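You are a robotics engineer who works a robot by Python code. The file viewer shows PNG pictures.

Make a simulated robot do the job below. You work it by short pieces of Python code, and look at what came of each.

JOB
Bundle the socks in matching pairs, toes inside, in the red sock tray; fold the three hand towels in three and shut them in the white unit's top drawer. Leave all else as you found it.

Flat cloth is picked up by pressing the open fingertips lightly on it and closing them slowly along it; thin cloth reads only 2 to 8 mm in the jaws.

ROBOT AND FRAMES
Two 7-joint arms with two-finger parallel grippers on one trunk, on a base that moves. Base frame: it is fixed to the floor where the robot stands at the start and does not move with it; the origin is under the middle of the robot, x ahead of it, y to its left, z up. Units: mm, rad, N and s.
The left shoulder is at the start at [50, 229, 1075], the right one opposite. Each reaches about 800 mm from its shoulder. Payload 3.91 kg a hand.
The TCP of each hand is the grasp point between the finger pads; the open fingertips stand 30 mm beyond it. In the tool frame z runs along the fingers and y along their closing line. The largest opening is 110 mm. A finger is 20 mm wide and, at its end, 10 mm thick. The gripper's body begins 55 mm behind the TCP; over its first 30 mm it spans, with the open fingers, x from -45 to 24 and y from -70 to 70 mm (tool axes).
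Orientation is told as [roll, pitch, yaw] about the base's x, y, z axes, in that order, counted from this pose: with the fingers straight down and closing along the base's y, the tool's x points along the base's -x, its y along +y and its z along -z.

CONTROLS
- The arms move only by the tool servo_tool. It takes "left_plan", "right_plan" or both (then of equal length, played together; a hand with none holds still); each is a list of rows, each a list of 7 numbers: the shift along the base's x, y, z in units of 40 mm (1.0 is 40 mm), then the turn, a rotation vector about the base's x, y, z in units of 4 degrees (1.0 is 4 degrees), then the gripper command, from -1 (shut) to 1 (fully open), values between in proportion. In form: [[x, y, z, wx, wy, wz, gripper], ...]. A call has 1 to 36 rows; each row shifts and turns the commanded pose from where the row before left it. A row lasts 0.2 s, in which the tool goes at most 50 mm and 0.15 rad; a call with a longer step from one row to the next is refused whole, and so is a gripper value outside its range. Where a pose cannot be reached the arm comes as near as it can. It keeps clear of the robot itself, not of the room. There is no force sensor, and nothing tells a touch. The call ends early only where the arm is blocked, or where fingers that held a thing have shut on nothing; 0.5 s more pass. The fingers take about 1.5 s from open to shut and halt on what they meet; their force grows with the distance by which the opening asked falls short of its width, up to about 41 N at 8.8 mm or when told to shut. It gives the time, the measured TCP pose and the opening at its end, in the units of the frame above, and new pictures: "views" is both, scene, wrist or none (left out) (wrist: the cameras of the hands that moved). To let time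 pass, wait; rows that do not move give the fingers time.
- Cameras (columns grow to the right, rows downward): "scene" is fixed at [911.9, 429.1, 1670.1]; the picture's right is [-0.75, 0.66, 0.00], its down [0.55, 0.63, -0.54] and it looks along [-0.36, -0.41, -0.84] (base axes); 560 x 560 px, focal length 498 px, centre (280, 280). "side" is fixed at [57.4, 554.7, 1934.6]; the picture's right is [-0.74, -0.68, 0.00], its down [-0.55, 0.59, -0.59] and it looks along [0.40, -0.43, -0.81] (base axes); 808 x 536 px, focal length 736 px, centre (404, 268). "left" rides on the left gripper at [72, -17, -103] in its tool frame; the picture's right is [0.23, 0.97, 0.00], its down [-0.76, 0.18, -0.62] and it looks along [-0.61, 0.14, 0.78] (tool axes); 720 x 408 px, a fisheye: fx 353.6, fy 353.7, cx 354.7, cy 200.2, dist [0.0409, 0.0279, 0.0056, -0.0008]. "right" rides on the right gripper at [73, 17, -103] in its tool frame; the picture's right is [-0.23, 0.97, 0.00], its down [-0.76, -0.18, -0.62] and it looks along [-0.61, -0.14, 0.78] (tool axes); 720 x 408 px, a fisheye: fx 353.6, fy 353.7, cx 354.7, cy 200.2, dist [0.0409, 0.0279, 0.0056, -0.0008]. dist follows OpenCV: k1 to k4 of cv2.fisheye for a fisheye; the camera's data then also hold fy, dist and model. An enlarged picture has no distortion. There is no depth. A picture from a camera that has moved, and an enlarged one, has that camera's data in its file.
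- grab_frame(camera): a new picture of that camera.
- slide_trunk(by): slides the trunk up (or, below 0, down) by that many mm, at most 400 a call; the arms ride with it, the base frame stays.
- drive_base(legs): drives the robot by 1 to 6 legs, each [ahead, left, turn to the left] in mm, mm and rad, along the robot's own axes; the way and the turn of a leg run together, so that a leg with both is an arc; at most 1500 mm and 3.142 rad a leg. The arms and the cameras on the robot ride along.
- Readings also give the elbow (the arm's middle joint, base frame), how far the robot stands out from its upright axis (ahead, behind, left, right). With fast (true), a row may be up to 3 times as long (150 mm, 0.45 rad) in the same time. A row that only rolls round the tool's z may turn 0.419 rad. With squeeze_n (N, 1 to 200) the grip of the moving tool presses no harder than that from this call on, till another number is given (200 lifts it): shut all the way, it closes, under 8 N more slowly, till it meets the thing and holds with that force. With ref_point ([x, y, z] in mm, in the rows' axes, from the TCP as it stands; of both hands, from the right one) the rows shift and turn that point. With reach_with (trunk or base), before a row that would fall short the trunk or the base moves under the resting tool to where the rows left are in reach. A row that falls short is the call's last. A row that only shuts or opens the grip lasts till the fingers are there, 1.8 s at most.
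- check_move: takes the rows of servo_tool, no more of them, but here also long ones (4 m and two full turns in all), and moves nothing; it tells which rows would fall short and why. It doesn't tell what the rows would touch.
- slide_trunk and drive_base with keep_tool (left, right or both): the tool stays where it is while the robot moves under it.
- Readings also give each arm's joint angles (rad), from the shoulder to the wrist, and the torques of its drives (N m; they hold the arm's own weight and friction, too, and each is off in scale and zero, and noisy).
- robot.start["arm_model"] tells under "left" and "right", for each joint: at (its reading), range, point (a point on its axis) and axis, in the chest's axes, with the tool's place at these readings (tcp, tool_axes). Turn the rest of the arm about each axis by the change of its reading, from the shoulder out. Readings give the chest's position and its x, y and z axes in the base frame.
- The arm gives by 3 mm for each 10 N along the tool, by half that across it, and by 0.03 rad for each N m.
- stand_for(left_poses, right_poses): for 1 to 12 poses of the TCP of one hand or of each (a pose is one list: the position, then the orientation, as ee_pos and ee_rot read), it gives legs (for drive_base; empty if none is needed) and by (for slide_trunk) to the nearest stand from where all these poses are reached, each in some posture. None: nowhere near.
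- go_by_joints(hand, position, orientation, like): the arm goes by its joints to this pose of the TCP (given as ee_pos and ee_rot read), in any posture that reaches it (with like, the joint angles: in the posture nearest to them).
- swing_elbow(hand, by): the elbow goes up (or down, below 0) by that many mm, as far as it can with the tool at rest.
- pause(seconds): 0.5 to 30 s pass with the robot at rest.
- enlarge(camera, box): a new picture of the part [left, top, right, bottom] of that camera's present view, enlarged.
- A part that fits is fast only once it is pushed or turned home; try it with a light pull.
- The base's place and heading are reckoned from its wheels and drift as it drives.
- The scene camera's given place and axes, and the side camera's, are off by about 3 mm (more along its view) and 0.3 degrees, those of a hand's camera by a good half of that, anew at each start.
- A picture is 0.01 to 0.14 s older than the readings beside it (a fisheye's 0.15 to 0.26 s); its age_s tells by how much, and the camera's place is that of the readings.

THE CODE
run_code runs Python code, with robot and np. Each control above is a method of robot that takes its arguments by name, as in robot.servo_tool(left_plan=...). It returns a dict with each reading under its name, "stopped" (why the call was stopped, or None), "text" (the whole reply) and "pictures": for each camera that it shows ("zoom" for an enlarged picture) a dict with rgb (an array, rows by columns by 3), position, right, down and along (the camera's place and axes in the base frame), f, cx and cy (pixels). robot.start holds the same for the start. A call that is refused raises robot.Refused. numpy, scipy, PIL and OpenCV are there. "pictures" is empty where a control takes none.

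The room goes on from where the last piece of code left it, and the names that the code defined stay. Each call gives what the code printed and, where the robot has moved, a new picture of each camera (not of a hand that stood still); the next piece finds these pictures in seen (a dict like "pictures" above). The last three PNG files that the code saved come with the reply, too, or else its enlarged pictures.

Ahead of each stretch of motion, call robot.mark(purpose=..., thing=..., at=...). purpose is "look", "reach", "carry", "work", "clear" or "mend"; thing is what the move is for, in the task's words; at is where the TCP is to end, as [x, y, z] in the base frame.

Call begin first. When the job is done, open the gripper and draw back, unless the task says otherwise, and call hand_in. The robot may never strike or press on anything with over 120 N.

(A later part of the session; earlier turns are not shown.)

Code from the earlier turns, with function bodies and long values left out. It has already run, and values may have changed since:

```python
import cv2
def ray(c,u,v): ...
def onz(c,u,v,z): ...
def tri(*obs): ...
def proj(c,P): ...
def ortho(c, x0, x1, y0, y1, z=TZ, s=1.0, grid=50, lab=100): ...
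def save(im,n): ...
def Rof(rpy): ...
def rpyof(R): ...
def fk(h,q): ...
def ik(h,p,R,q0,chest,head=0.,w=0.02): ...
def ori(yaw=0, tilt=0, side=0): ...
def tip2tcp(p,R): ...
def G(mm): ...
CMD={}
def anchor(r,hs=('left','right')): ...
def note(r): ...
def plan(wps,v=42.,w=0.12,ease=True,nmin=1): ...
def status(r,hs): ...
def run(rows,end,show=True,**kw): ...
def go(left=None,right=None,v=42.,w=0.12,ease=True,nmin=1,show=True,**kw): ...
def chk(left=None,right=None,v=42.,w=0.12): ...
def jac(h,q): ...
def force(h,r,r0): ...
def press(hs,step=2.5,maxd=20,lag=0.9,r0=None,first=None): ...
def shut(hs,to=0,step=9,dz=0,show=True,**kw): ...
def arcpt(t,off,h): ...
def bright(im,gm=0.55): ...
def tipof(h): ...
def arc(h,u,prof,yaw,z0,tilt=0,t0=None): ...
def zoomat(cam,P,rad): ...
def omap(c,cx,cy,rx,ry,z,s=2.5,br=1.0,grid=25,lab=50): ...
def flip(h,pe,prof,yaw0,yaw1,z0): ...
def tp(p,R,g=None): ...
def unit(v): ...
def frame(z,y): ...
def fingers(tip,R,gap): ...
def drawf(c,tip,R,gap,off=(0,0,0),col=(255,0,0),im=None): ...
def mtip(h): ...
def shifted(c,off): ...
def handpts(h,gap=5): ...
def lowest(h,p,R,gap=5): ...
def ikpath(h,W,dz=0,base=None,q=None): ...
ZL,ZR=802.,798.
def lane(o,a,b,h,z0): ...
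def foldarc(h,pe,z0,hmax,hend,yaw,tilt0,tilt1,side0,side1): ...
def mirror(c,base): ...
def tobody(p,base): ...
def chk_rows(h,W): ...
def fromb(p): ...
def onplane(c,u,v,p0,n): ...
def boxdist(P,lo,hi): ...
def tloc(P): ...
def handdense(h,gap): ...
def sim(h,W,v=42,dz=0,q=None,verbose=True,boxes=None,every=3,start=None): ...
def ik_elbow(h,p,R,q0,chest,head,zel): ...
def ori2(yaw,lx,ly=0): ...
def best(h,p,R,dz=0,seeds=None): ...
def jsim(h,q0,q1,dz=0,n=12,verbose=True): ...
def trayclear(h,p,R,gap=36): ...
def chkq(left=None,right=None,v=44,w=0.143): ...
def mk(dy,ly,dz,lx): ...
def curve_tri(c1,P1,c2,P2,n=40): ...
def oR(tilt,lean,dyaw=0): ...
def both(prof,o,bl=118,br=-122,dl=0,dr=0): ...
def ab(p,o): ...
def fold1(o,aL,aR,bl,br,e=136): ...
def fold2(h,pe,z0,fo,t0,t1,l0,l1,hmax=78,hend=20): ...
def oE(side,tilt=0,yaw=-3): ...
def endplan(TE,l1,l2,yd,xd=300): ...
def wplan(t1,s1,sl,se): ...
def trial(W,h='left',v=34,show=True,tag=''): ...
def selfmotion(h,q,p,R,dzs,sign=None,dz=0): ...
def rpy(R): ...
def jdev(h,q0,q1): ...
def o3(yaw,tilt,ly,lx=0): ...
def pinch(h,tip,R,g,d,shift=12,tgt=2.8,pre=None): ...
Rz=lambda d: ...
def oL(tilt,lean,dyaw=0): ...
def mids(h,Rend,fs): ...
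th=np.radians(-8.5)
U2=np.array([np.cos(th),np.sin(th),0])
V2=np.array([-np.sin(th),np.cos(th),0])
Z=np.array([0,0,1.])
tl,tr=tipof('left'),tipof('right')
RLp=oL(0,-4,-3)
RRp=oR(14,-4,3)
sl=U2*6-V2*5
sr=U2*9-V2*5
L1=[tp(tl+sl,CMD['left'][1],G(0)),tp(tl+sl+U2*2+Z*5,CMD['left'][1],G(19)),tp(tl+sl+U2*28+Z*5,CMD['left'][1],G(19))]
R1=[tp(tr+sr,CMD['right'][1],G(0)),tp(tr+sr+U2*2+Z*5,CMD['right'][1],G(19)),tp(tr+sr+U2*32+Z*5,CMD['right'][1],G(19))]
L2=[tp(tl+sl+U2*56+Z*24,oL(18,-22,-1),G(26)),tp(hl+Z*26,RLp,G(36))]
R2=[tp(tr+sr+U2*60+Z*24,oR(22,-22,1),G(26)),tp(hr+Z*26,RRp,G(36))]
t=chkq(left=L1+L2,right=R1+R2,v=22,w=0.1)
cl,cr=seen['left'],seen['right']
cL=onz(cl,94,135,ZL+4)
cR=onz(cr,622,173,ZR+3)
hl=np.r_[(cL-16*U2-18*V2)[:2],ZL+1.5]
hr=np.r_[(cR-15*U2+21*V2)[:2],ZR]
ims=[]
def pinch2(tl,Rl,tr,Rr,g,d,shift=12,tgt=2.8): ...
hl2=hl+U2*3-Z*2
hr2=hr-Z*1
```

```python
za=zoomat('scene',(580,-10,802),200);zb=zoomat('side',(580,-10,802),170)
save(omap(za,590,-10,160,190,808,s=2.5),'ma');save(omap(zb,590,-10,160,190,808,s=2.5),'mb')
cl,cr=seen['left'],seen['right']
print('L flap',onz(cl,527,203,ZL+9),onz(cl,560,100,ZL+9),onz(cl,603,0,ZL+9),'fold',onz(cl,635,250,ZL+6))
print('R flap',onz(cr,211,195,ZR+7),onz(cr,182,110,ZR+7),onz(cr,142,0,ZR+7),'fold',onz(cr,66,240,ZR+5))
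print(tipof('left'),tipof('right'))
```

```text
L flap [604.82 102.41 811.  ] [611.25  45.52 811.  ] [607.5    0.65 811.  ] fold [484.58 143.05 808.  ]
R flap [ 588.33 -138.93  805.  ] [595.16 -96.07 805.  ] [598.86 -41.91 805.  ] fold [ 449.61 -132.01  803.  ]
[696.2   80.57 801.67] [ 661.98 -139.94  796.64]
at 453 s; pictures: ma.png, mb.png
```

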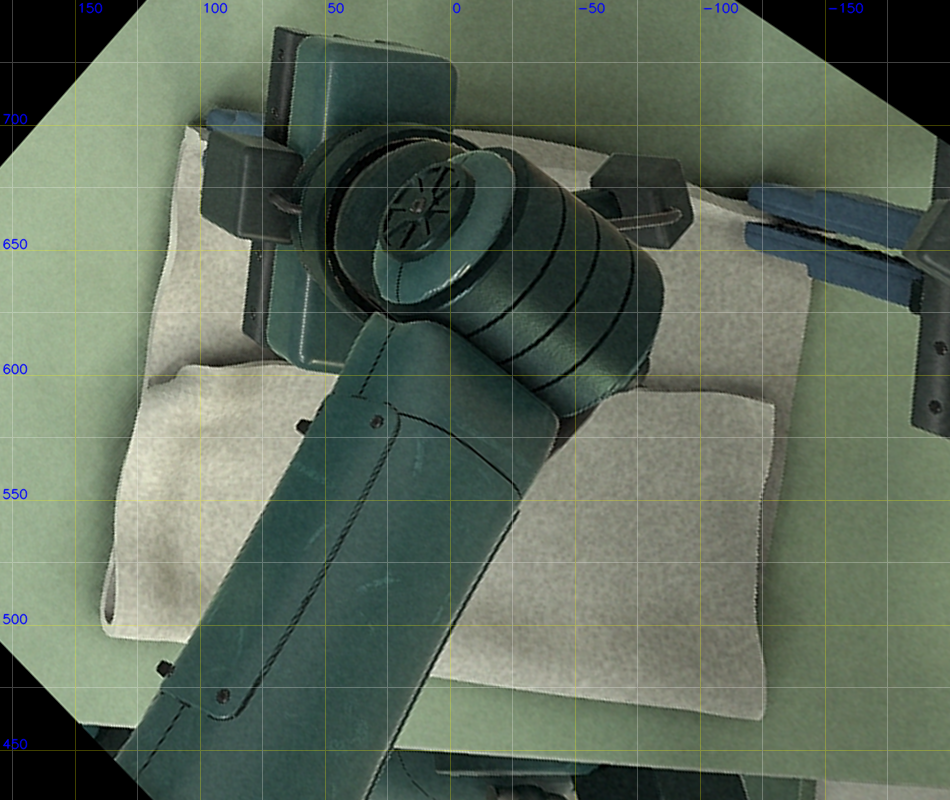

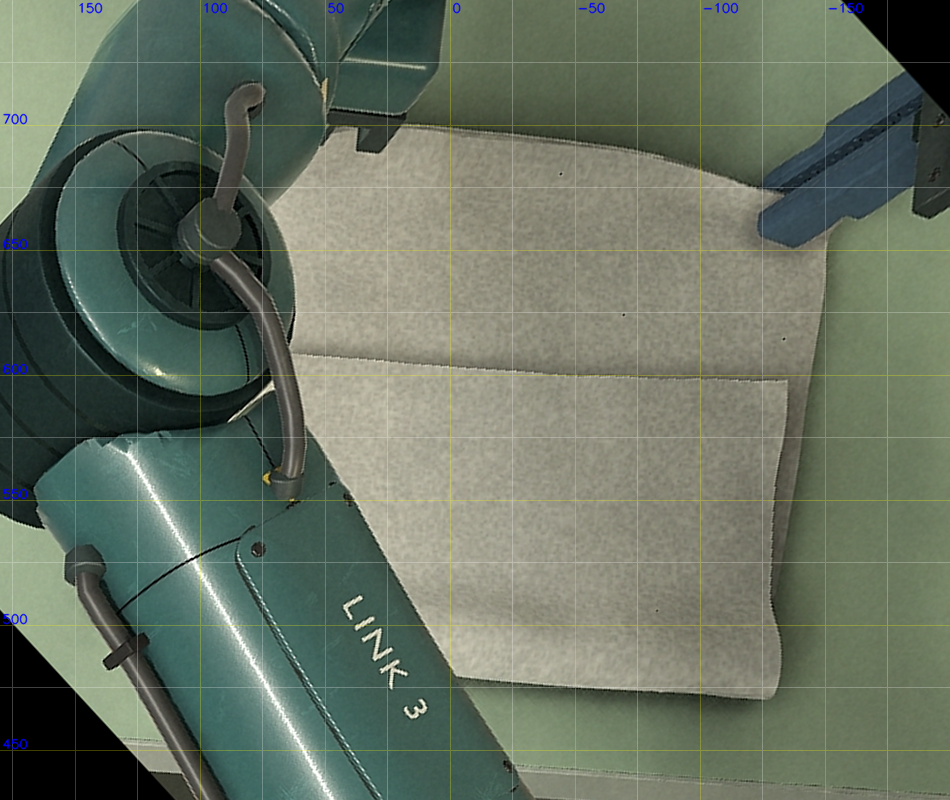

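```python
peL=(tipof('left')-174*U2)[:2];peR=(tipof('right')-161*U2)[:2]
L=fold2('left',peL,ZL+1.5,lambda t,l:oL(t,l,-3),0,15,-4,11,hmax=77);R=fold2('right',peR,ZR,lambda t,l:oR(t,l,3),14,18,-4,14,hmax=73)
sim('left',L,v=22,verbose=False);sim('right',R,v=22,verbose=False)
t=chkq(left=L,right=R,v=22,w=0.1);print(t)
if 'every row' in t:
    robot.mark(purpose='work',thing='white hand towel',at=L[-1][0].round().tolist())
    r=go(left=L,right=R,v=21,w=0.1)
    za=zoomat('scene',(560,-10,802),200);zb=zoomat('side',(560,-10,802),170)
    save(omap(za,560,-10,140,190,810,s=2.5),'ma');save(omap(zb,560,-10,140,190,810,s=2.5),'mb')
```

```text
worst {'table': 9, 'unit': 222} err 0.0 elbow ymin 247
worst {'table': 2, 'unit': 287} err 0.0 elbow ymin -462
every row is in reach
left pos [519.1 113.9 851.3] err [-0.46 -0.5  -0.72] rot err [-0.35 -0.01  0.18] gap 4.0 q [1.73, 1.46, -1.95, 2.25, -1.64, 1.07, -0.86] elb [ 287.  380. 1090.] tq [6.24, -1.4, 5.03, 0.0, 0.11, -0.28, -0.07]
right pos [ 495.5 -124.   845. ] err [ 0.79  0.83 -0.57] rot err [ 0.12 -0.   -0.27] gap 4.0 q [1.87, 0.18, -2.07, 2.09, -1.96, 0.84, 0.53] elb [ 469. -439. 1170.] tq [12.48, 3.0, 5.51, -0.69, -0.27, 0.04, -0.15]
t 455.8 chest [143.2, -145.2, 1089.2] stopped None
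at 456 s; pictures: scene, right, left, side, ma.png, mb.png
```

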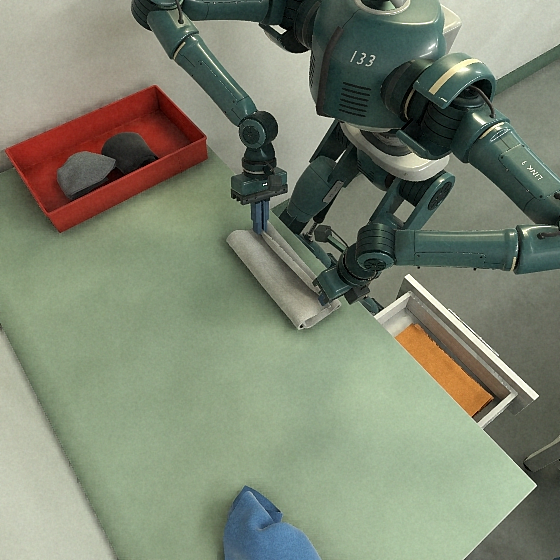

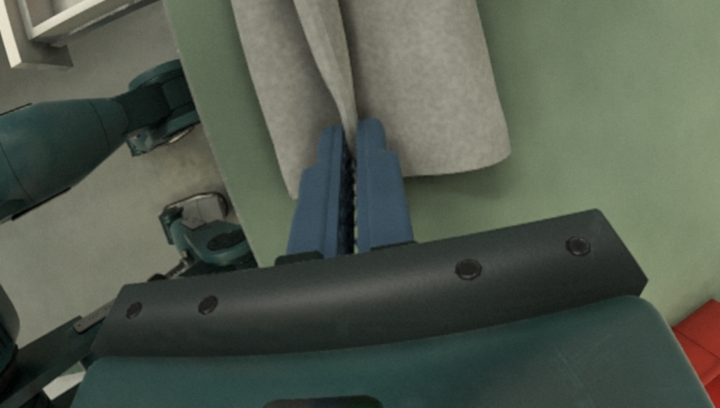

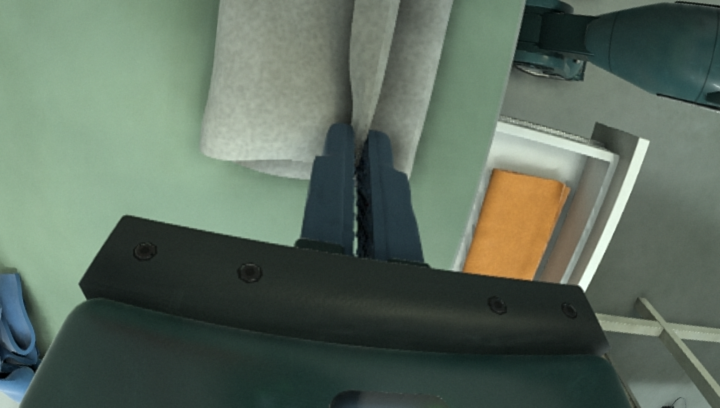

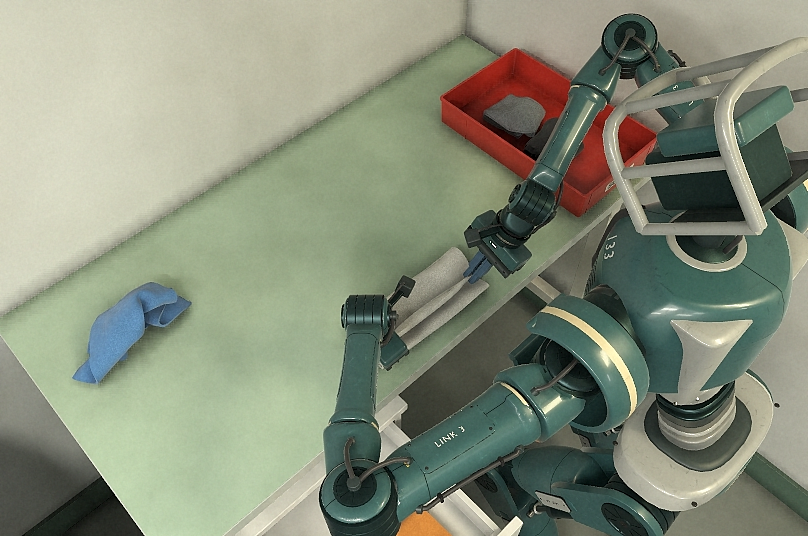

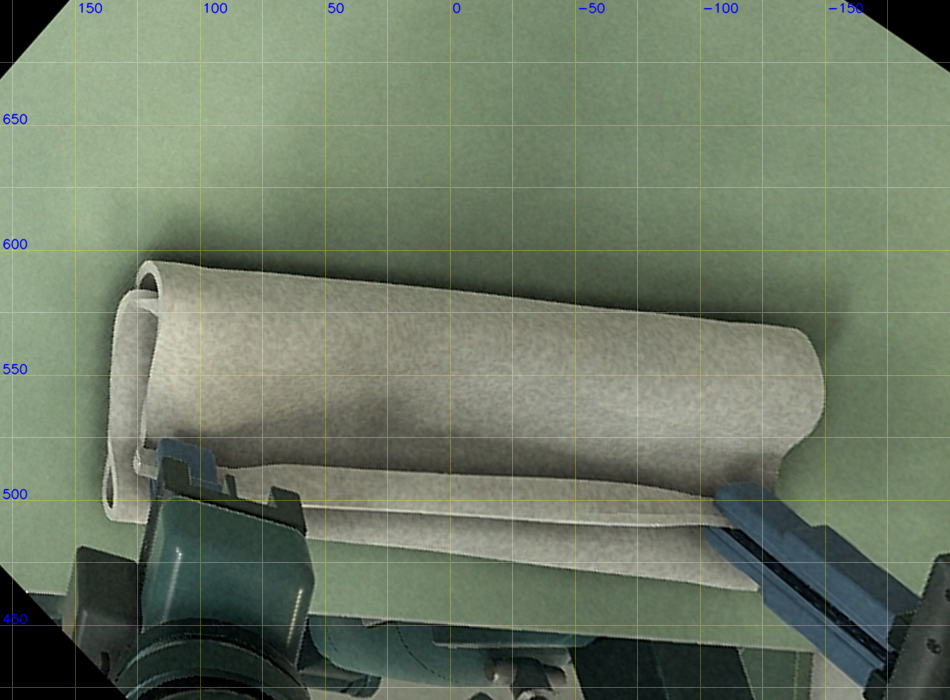

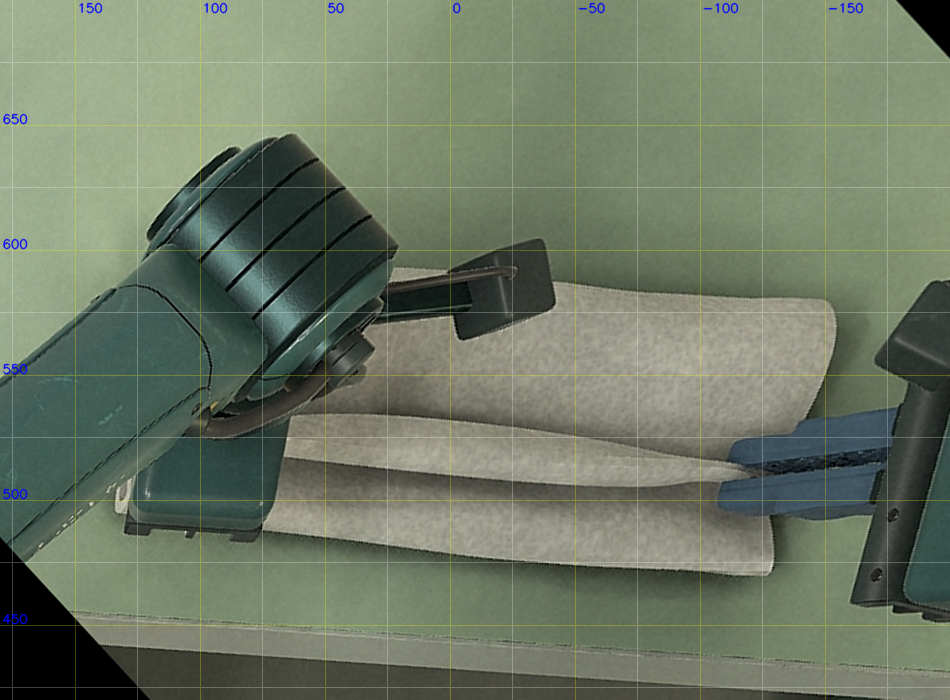

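```python
tl,tr=tipof('left'),tipof('right')
L=[tp(tl+U2*10+Z*1,oL(15,14,-3))];R=[tp(tr+U2*24+Z*1,oR(18,17,3))]
robot.mark(purpose='work',thing='white hand towel',at=L[-1][0].round().tolist())
r=go(left=L,right=R,v=9,w=0.1)
za=zoomat('scene',(560,-10,802),200);zb=zoomat('side',(560,-10,802),170)
save(omap(za,560,-10,140,190,810,s=2.5),'ma');save(omap(zb,560,-10,140,190,810,s=2.5),'mb')
```

```text
left pos [527.1 112.4 851.5] err [-0.87 -0.63 -1.21] rot err [-0.13 -0.18  0.04] gap 4.0 q [1.72, 1.46, -1.95, 2.26, -1.69, 1.03, -0.85] elb [ 287.  380. 1089.] tq [6.55, -1.18, 5.26, 0.04, -0.26, -0.11, 0.04]
right pos [ 517.7 -127.5  845.4] err [ 0.68  0.78 -0.75] rot err [ 0.22 -0.22 -0.23] gap 4.0 q [1.86, 0.19, -2.09, 2.05, -2.0, 0.83, 0.5] elb [ 469. -442. 1168.] tq [11.57, 3.31, 4.94, -0.19, -0.47, 0.36, -0.08]
t 457.0 chest [143.2, -145.3, 1089.2] stopped None
at 457 s; pictures: scene, right, left, side, ma.png, mb.png
```

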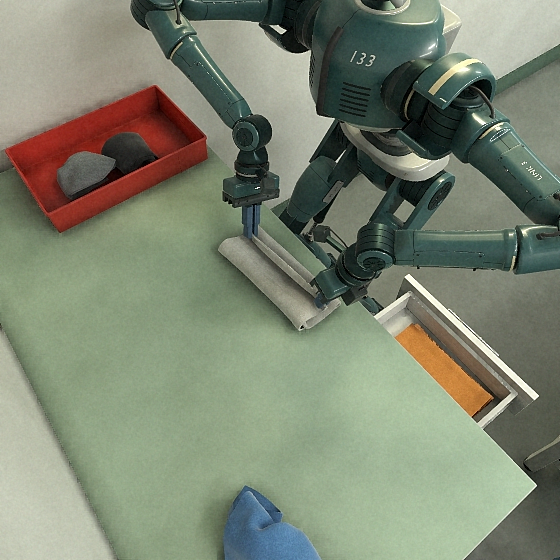

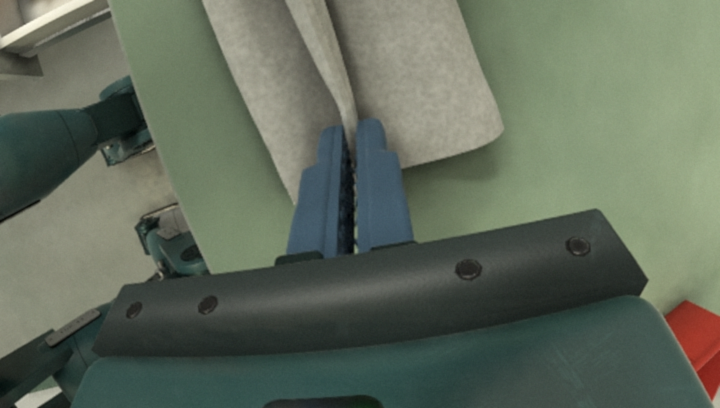

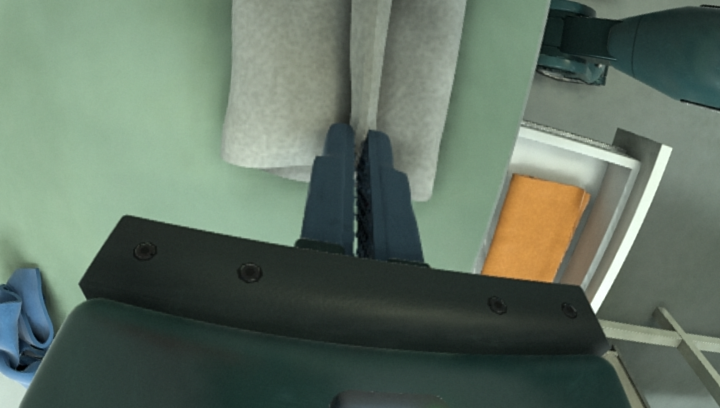

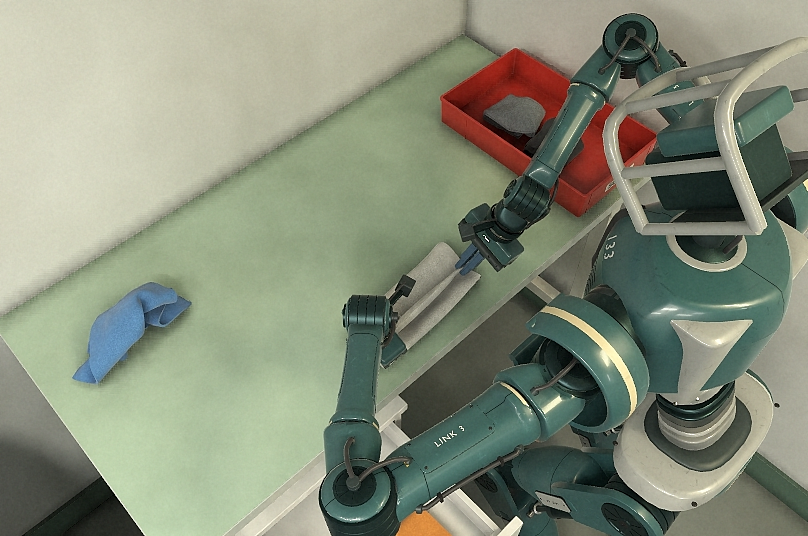

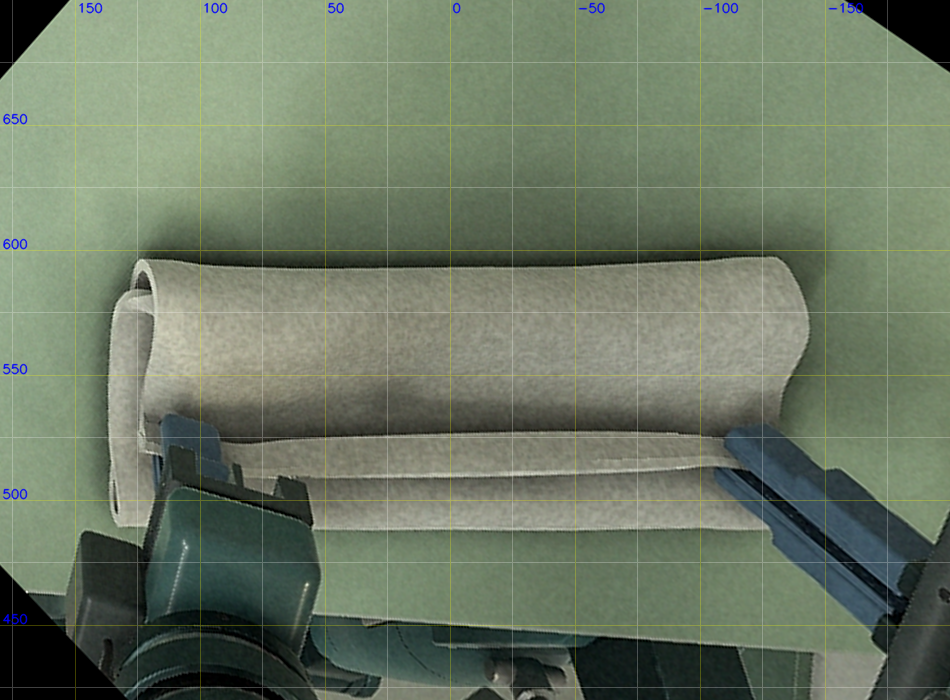

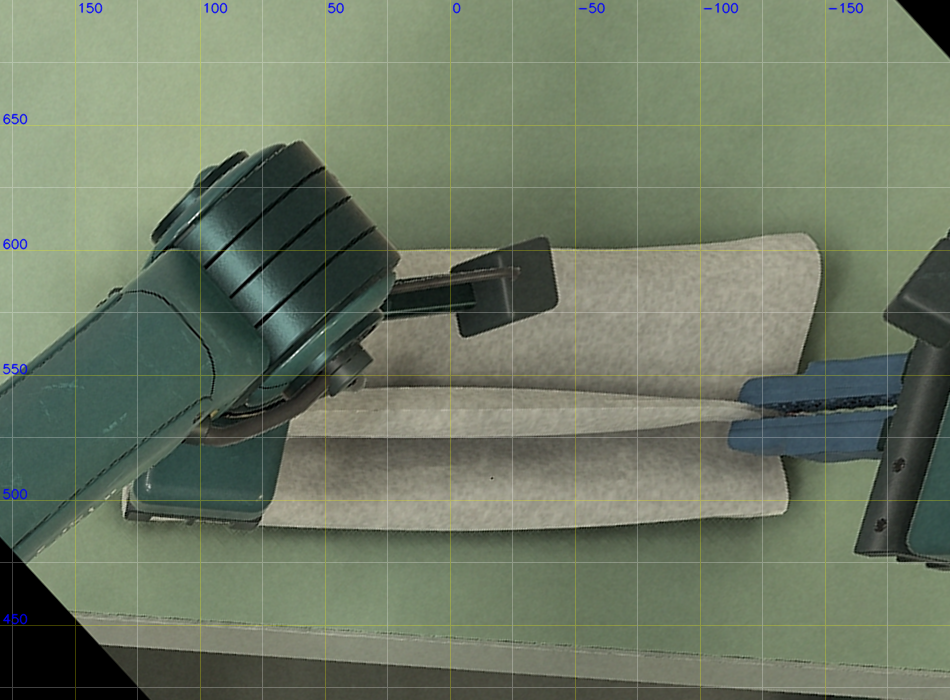

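```python
za=zoomat('scene',(550,120,815),75);save(za['rgb'],'za')
zb=zoomat('side',(560,-110,815),80);save(zb['rgb'],'zb')
zr=robot.enlarge(camera='right',box=[300,0,560,230])['pictures']['zoom'];zl=robot.enlarge(camera='left',box=[190,0,450,230])['pictures']['zoom']
save(np.hstack([zl['rgb'],zr['rgb']]),'w')
```

```text
at 457 s; pictures: za.png, zb.png, w.png
```

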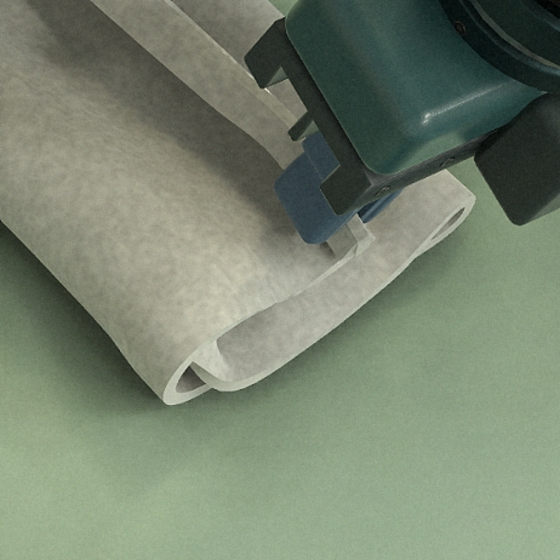

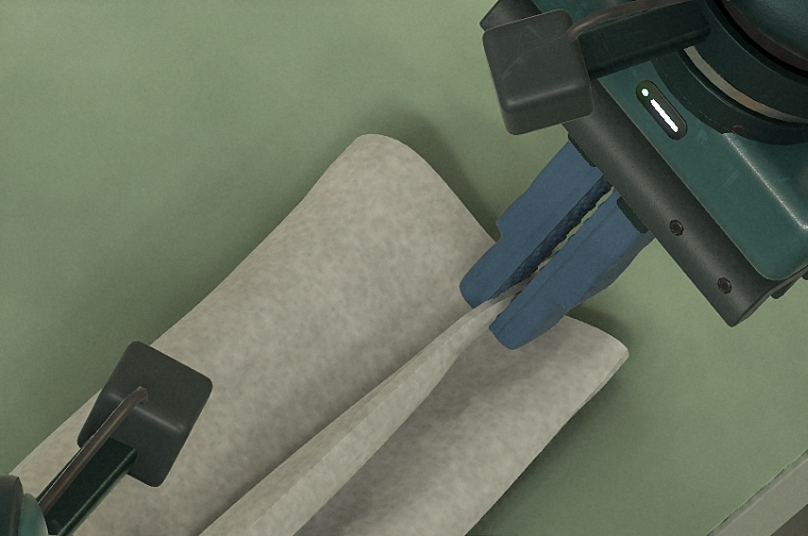

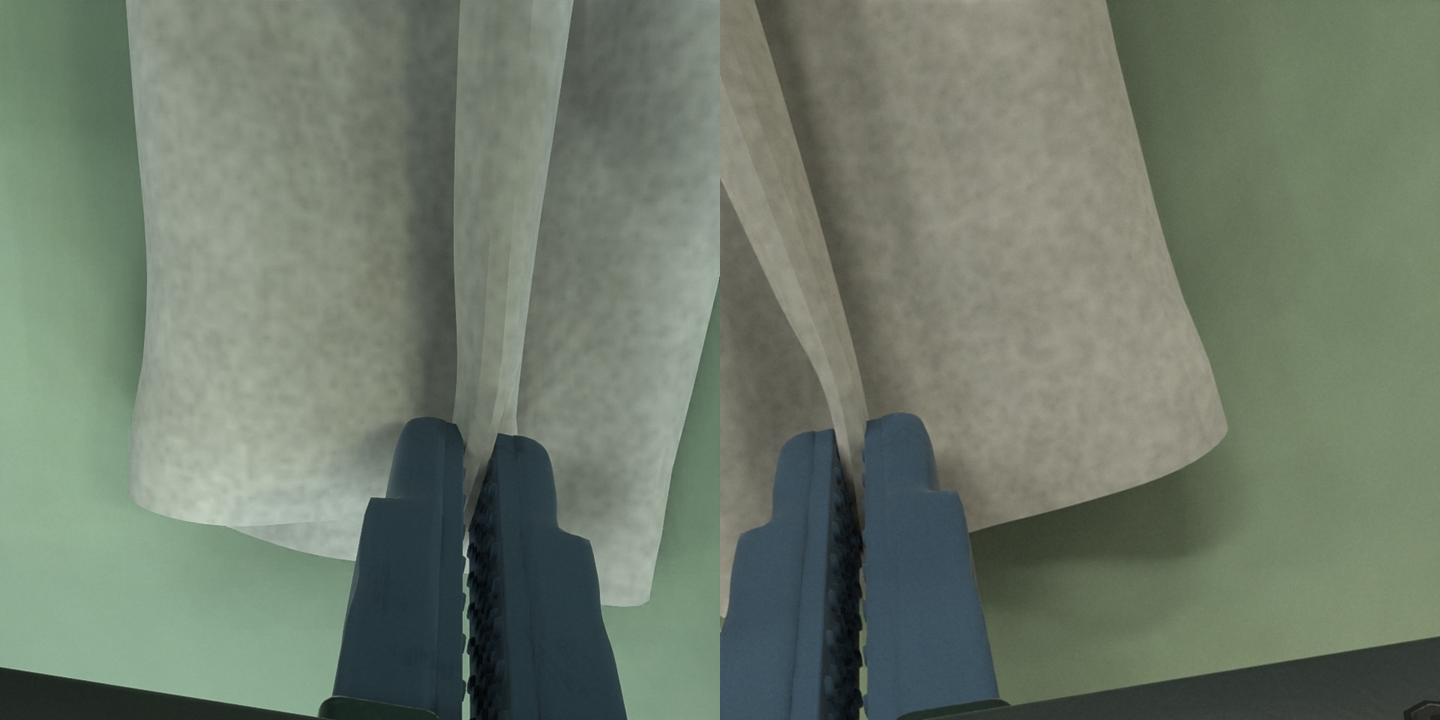

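```python
tl,tr=tipof('left'),tipof('right');print(tl,tr)
L=[tp((560,104,ZL+56),oL(12,10,0)),tp((598,103,ZL+80),oL(10,5,2)),tp((630,103,ZL+74),oL(8,2,3))]
R=[tp((557,-120,ZR+54),oR(17,12,0)),tp((596,-120,ZR+78),oR(16,6,-2)),tp((630,-120,ZR+70),oR(16,2,-3))]
t=chkq(left=L,right=R,v=20,w=0.1);print(t)
robot.mark(purpose='mend',thing='white hand towel',at=L[-1][0].round().tolist())
r=go(left=L,right=R,v=20,w=0.1)
za=zoomat('scene',(560,-10,802),200);zb=zoomat('side',(560,-10,802),170)
save(omap(za,560,-10,140,190,808,s=2.5),'ma');save(omap(zb,560,-10,140,190,808,s=2.5),'mb')
```

```text
[534.   104.81 824.5 ] [ 526.48 -119.69  819.  ]
every row is in reach
left pos [628.2 106.9 904.6] err [-0.85 -0.35 -1.08] rot err [-0.22 -0.55 -0.14] gap 4.0 q [1.84, 1.06, -1.91, 1.79, -1.39, 1.32, -0.84] elb [ 393.  328. 1128.] tq [11.21, -1.3, 5.99, -0.87, 0.04, -0.12, 0.03]
right pos [ 630.3 -128.2  896.2] err [ 1.48 -0.01 -0.64] rot err [ 0.21 -0.1  -0.33] gap 4.0 q [1.78, 0.17, -1.9, 1.42, -1.22, 1.05, -0.47] elb [ 475. -434. 1147.] tq [14.43, 1.56, 6.58, -1.2, 0.16, 0.0, -0.16]
t 459.1 chest [143.2, -145.2, 1089.5] stopped None
at 459 s; pictures: scene, right, left, side, ma.png, mb.png
```

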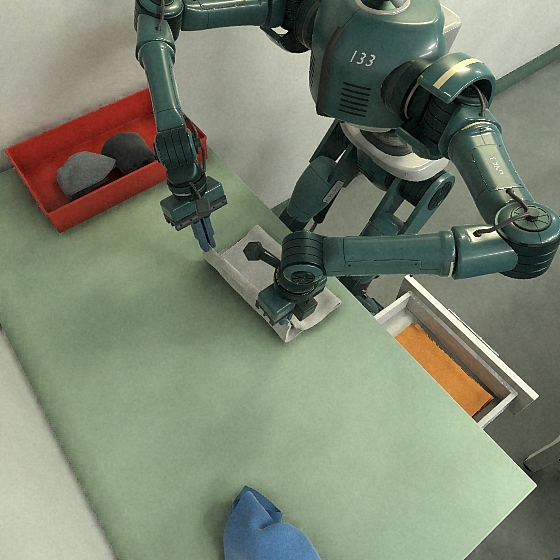

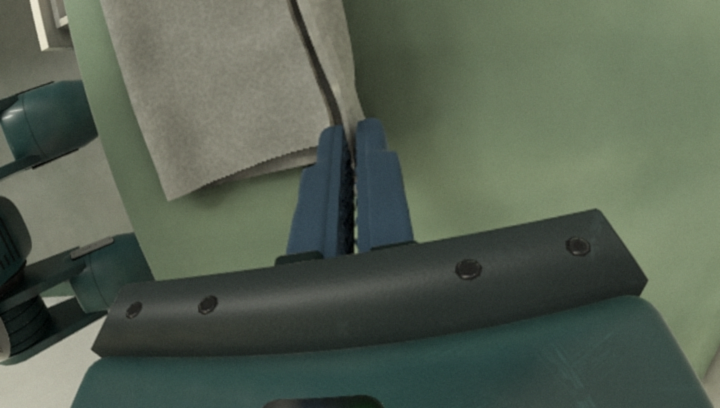

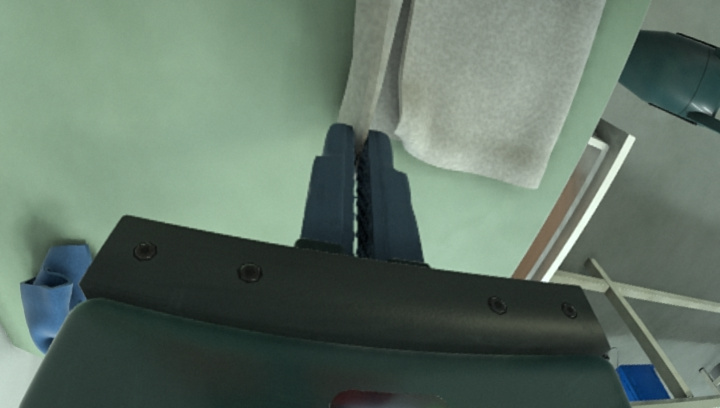

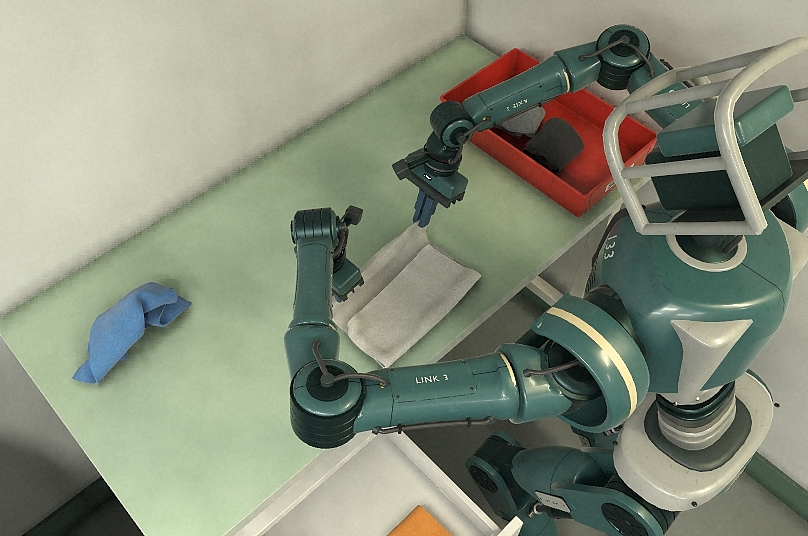

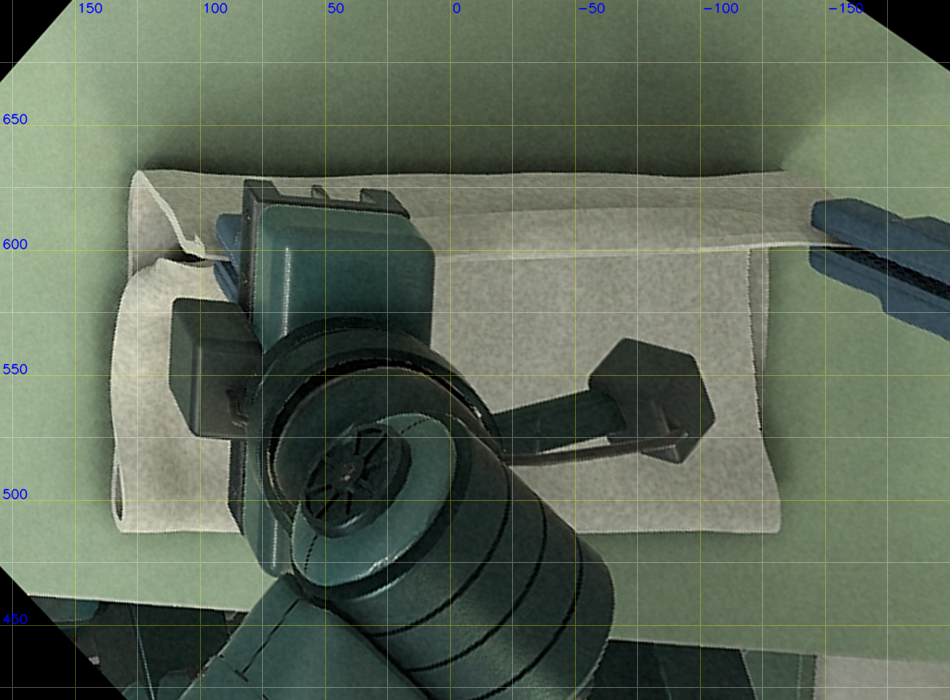

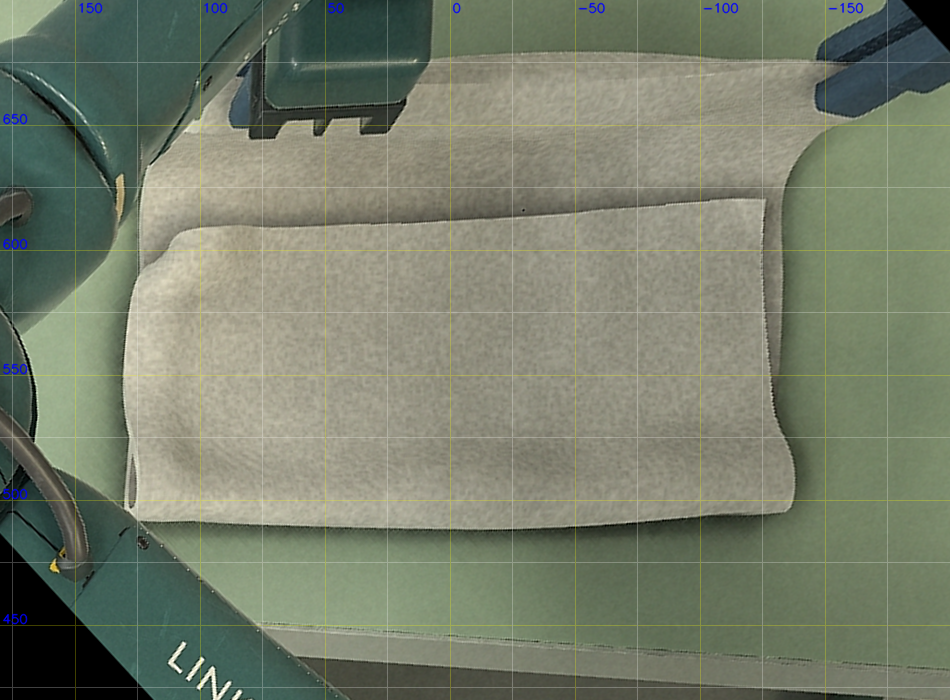

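```python
L=[tp((602,103,ZL+74),oL(10,5,3)),tp((571,104,ZL+54),oL(13,9,3)),tp((547,105,ZL+21.5),oL(15,12,3))]
R=[tp((605,-120,ZR+68),oR(16,6,-3)),tp((577,-120,ZR+50),oR(17,10,-3)),tp((554,-119,ZR+20),oR(18,14,-3))]
robot.mark(purpose='work',thing='white hand towel',at=L[-1][0].round().tolist())
r=go(left=L,right=R,v=19,w=0.1)
za=zoomat('scene',(560,-10,802),200);zb=zoomat('side',(560,-10,802),170)
save(omap(za,560,-10,140,190,810,s=2.5),'ma');save(omap(zb,560,-10,140,190,810,s=2.5),'mb')
za=zoomat('scene',(550,120,815),75);save(za['rgb'],'za')
```

```text
left pos [540.4 113.1 851.1] err [-0.76 -0.11 -0.66] rot err [-0.24 -0.15  0.22] gap 4.0 q [1.73, 1.42, -1.96, 2.21, -1.66, 1.02, -0.76] elb [ 298.  377. 1092.] tq [7.23, -1.16, 5.07, -0.25, -0.19, -0.03, 0.08]
right pos [ 547.9 -127.7  845.2] err [ 0.99  0.06 -0.6 ] rot err [ 0.24  0.12 -0.18] gap 4.0 q [1.87, 0.19, -2.1, 1.9, -1.75, 0.74, 0.13] elb [ 468. -443. 1170.] tq [13.21, 2.36, 5.29, -1.14, -0.24, 0.21, -0.19]
t 461.4 chest [143.2, -145.2, 1089.5] stopped None
at 462 s; pictures: scene, right, left, side, ma.png, mb.png, za.png
```

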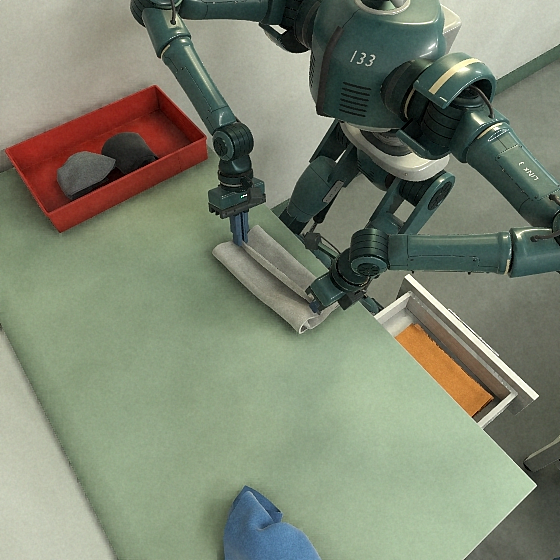

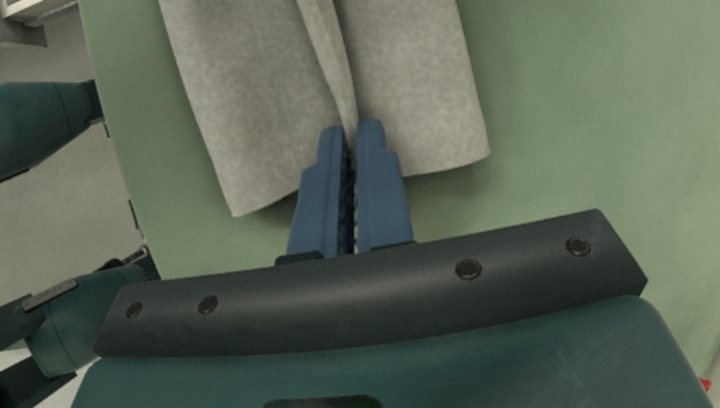

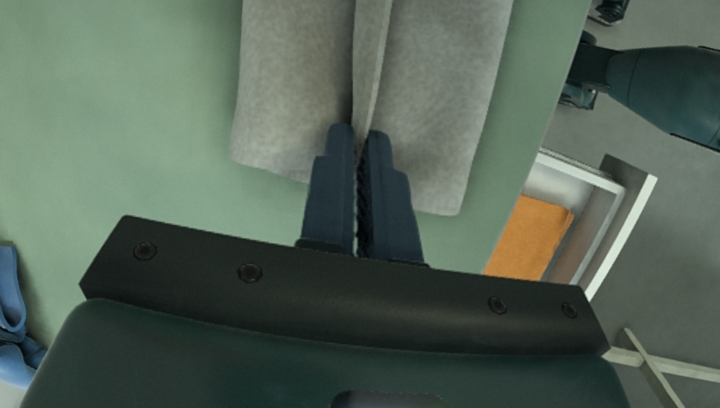

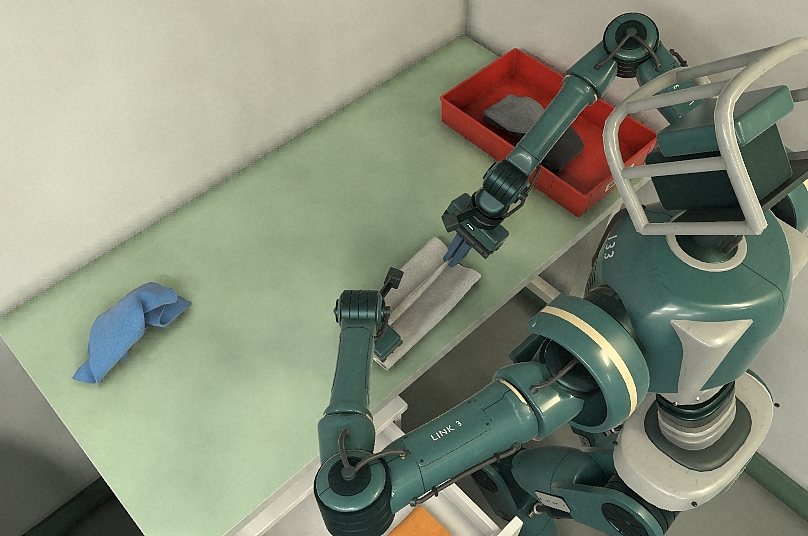

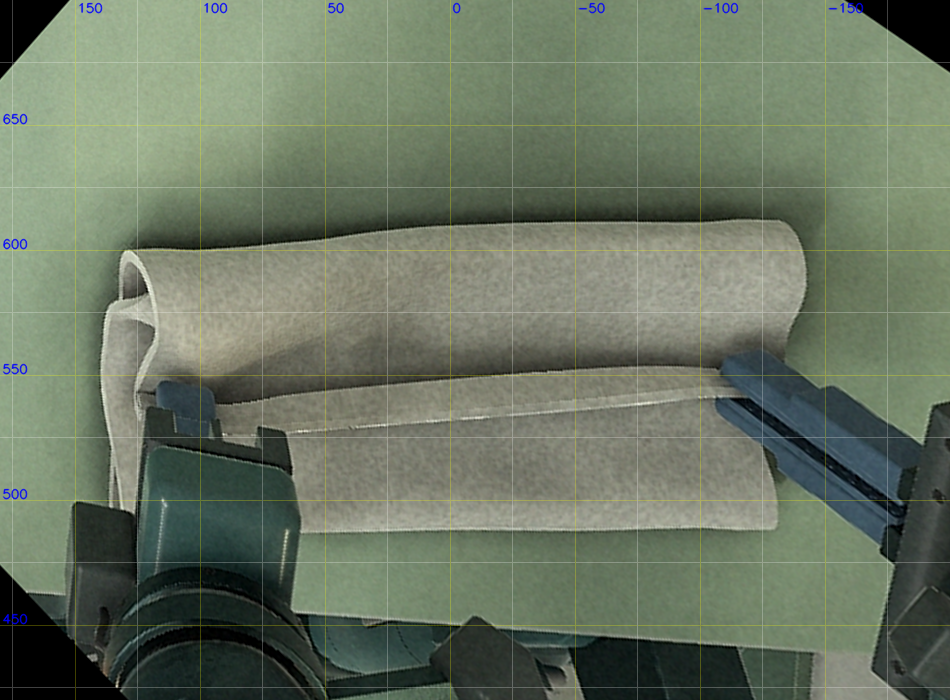

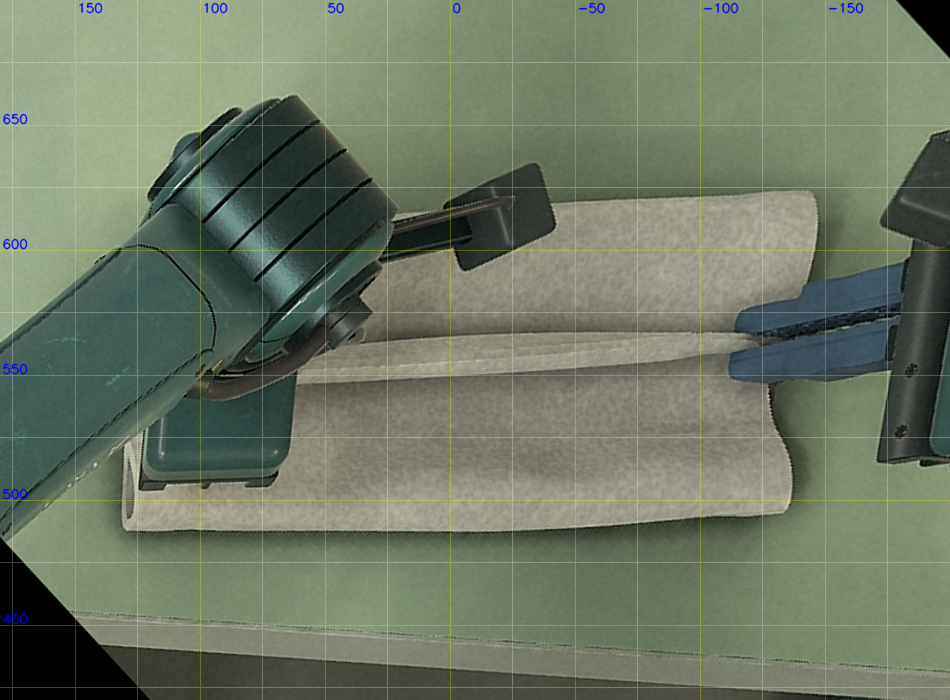

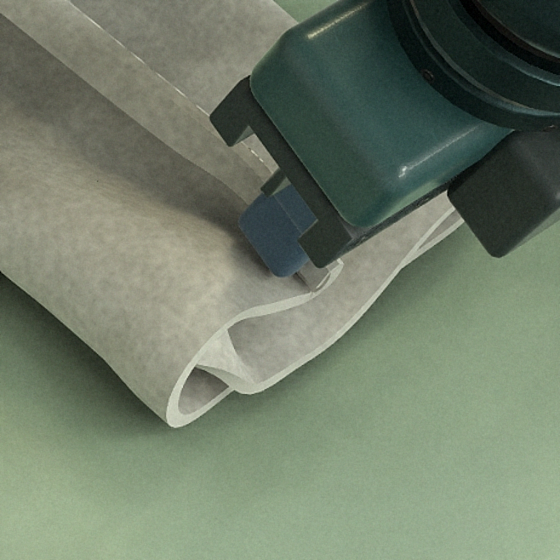

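```python
tl,tr=tipof('left'),tipof('right');X=np.array([1.,0,0]);Y=np.array([0,1.,0])
Rl,Rr=CMD['left'][1],CMD['right'][1]
L=[tp(tl-X*2+Z*3,Rl,G(19)),tp(tl-X*40+Z*2,oL(15,16,3),G(19)),tp(tl-X*50+Z*26,oL(15,16,3),G(22))]
R=[tp(tr-X*2+Z*3,Rr,G(19)),tp(tr-X*40+Z*2,oR(18,17,-3),G(19)),tp(tr-X*50+Z*26,oR(18,17,-3),G(22))]
t=chkq(left=L,right=R,v=12,w=0.1);print(t)
robot.mark(purpose='clear',thing='white hand towel',at=L[-1][0].round().tolist())
r=go(left=L,right=R,v=[1.6,10,14],w=0.1,ease=False)
za=zoomat('scene',(560,-10,802),200);zb=zoomat('side',(560,-10,802),170)
save(omap(za,560,-10,140,190,810,s=2.5),'ma');save(omap(zb,560,-10,140,190,810,s=2.5),'mb')
za=zoomat('scene',(550,120,815),75);save(za['rgb'],'za')
```

```text
every row is in reach
left pos [488.1 112.9 876.1] err [-1.11 -0.45 -1.14] rot err [-0.19 -0.19  0.23] gap 22.0 q [1.74, 1.62, -1.9, 2.44, -1.74, 1.08, -0.71] elb [ 238.  389. 1084.] tq [4.63, -1.29, 4.94, 0.13, 0.08, -0.26, -0.06]
right pos [ 497.1 -128.2  870.5] err [ 1.63 -0.55 -0.93] rot err [ 0.38 -0.13 -0.22] gap 22.0 q [1.95, 0.2, -2.06, 2.12, -1.9, 0.83, 0.41] elb [ 460. -444. 1195.] tq [10.94, 2.01, 5.41, -0.94, -0.32, -0.11, -0.09]
t 464.6 chest [143.1, -145.1, 1089.9] stopped None
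at 465 s; pictures: scene, right, left, side, ma.png, mb.png, za.png
```

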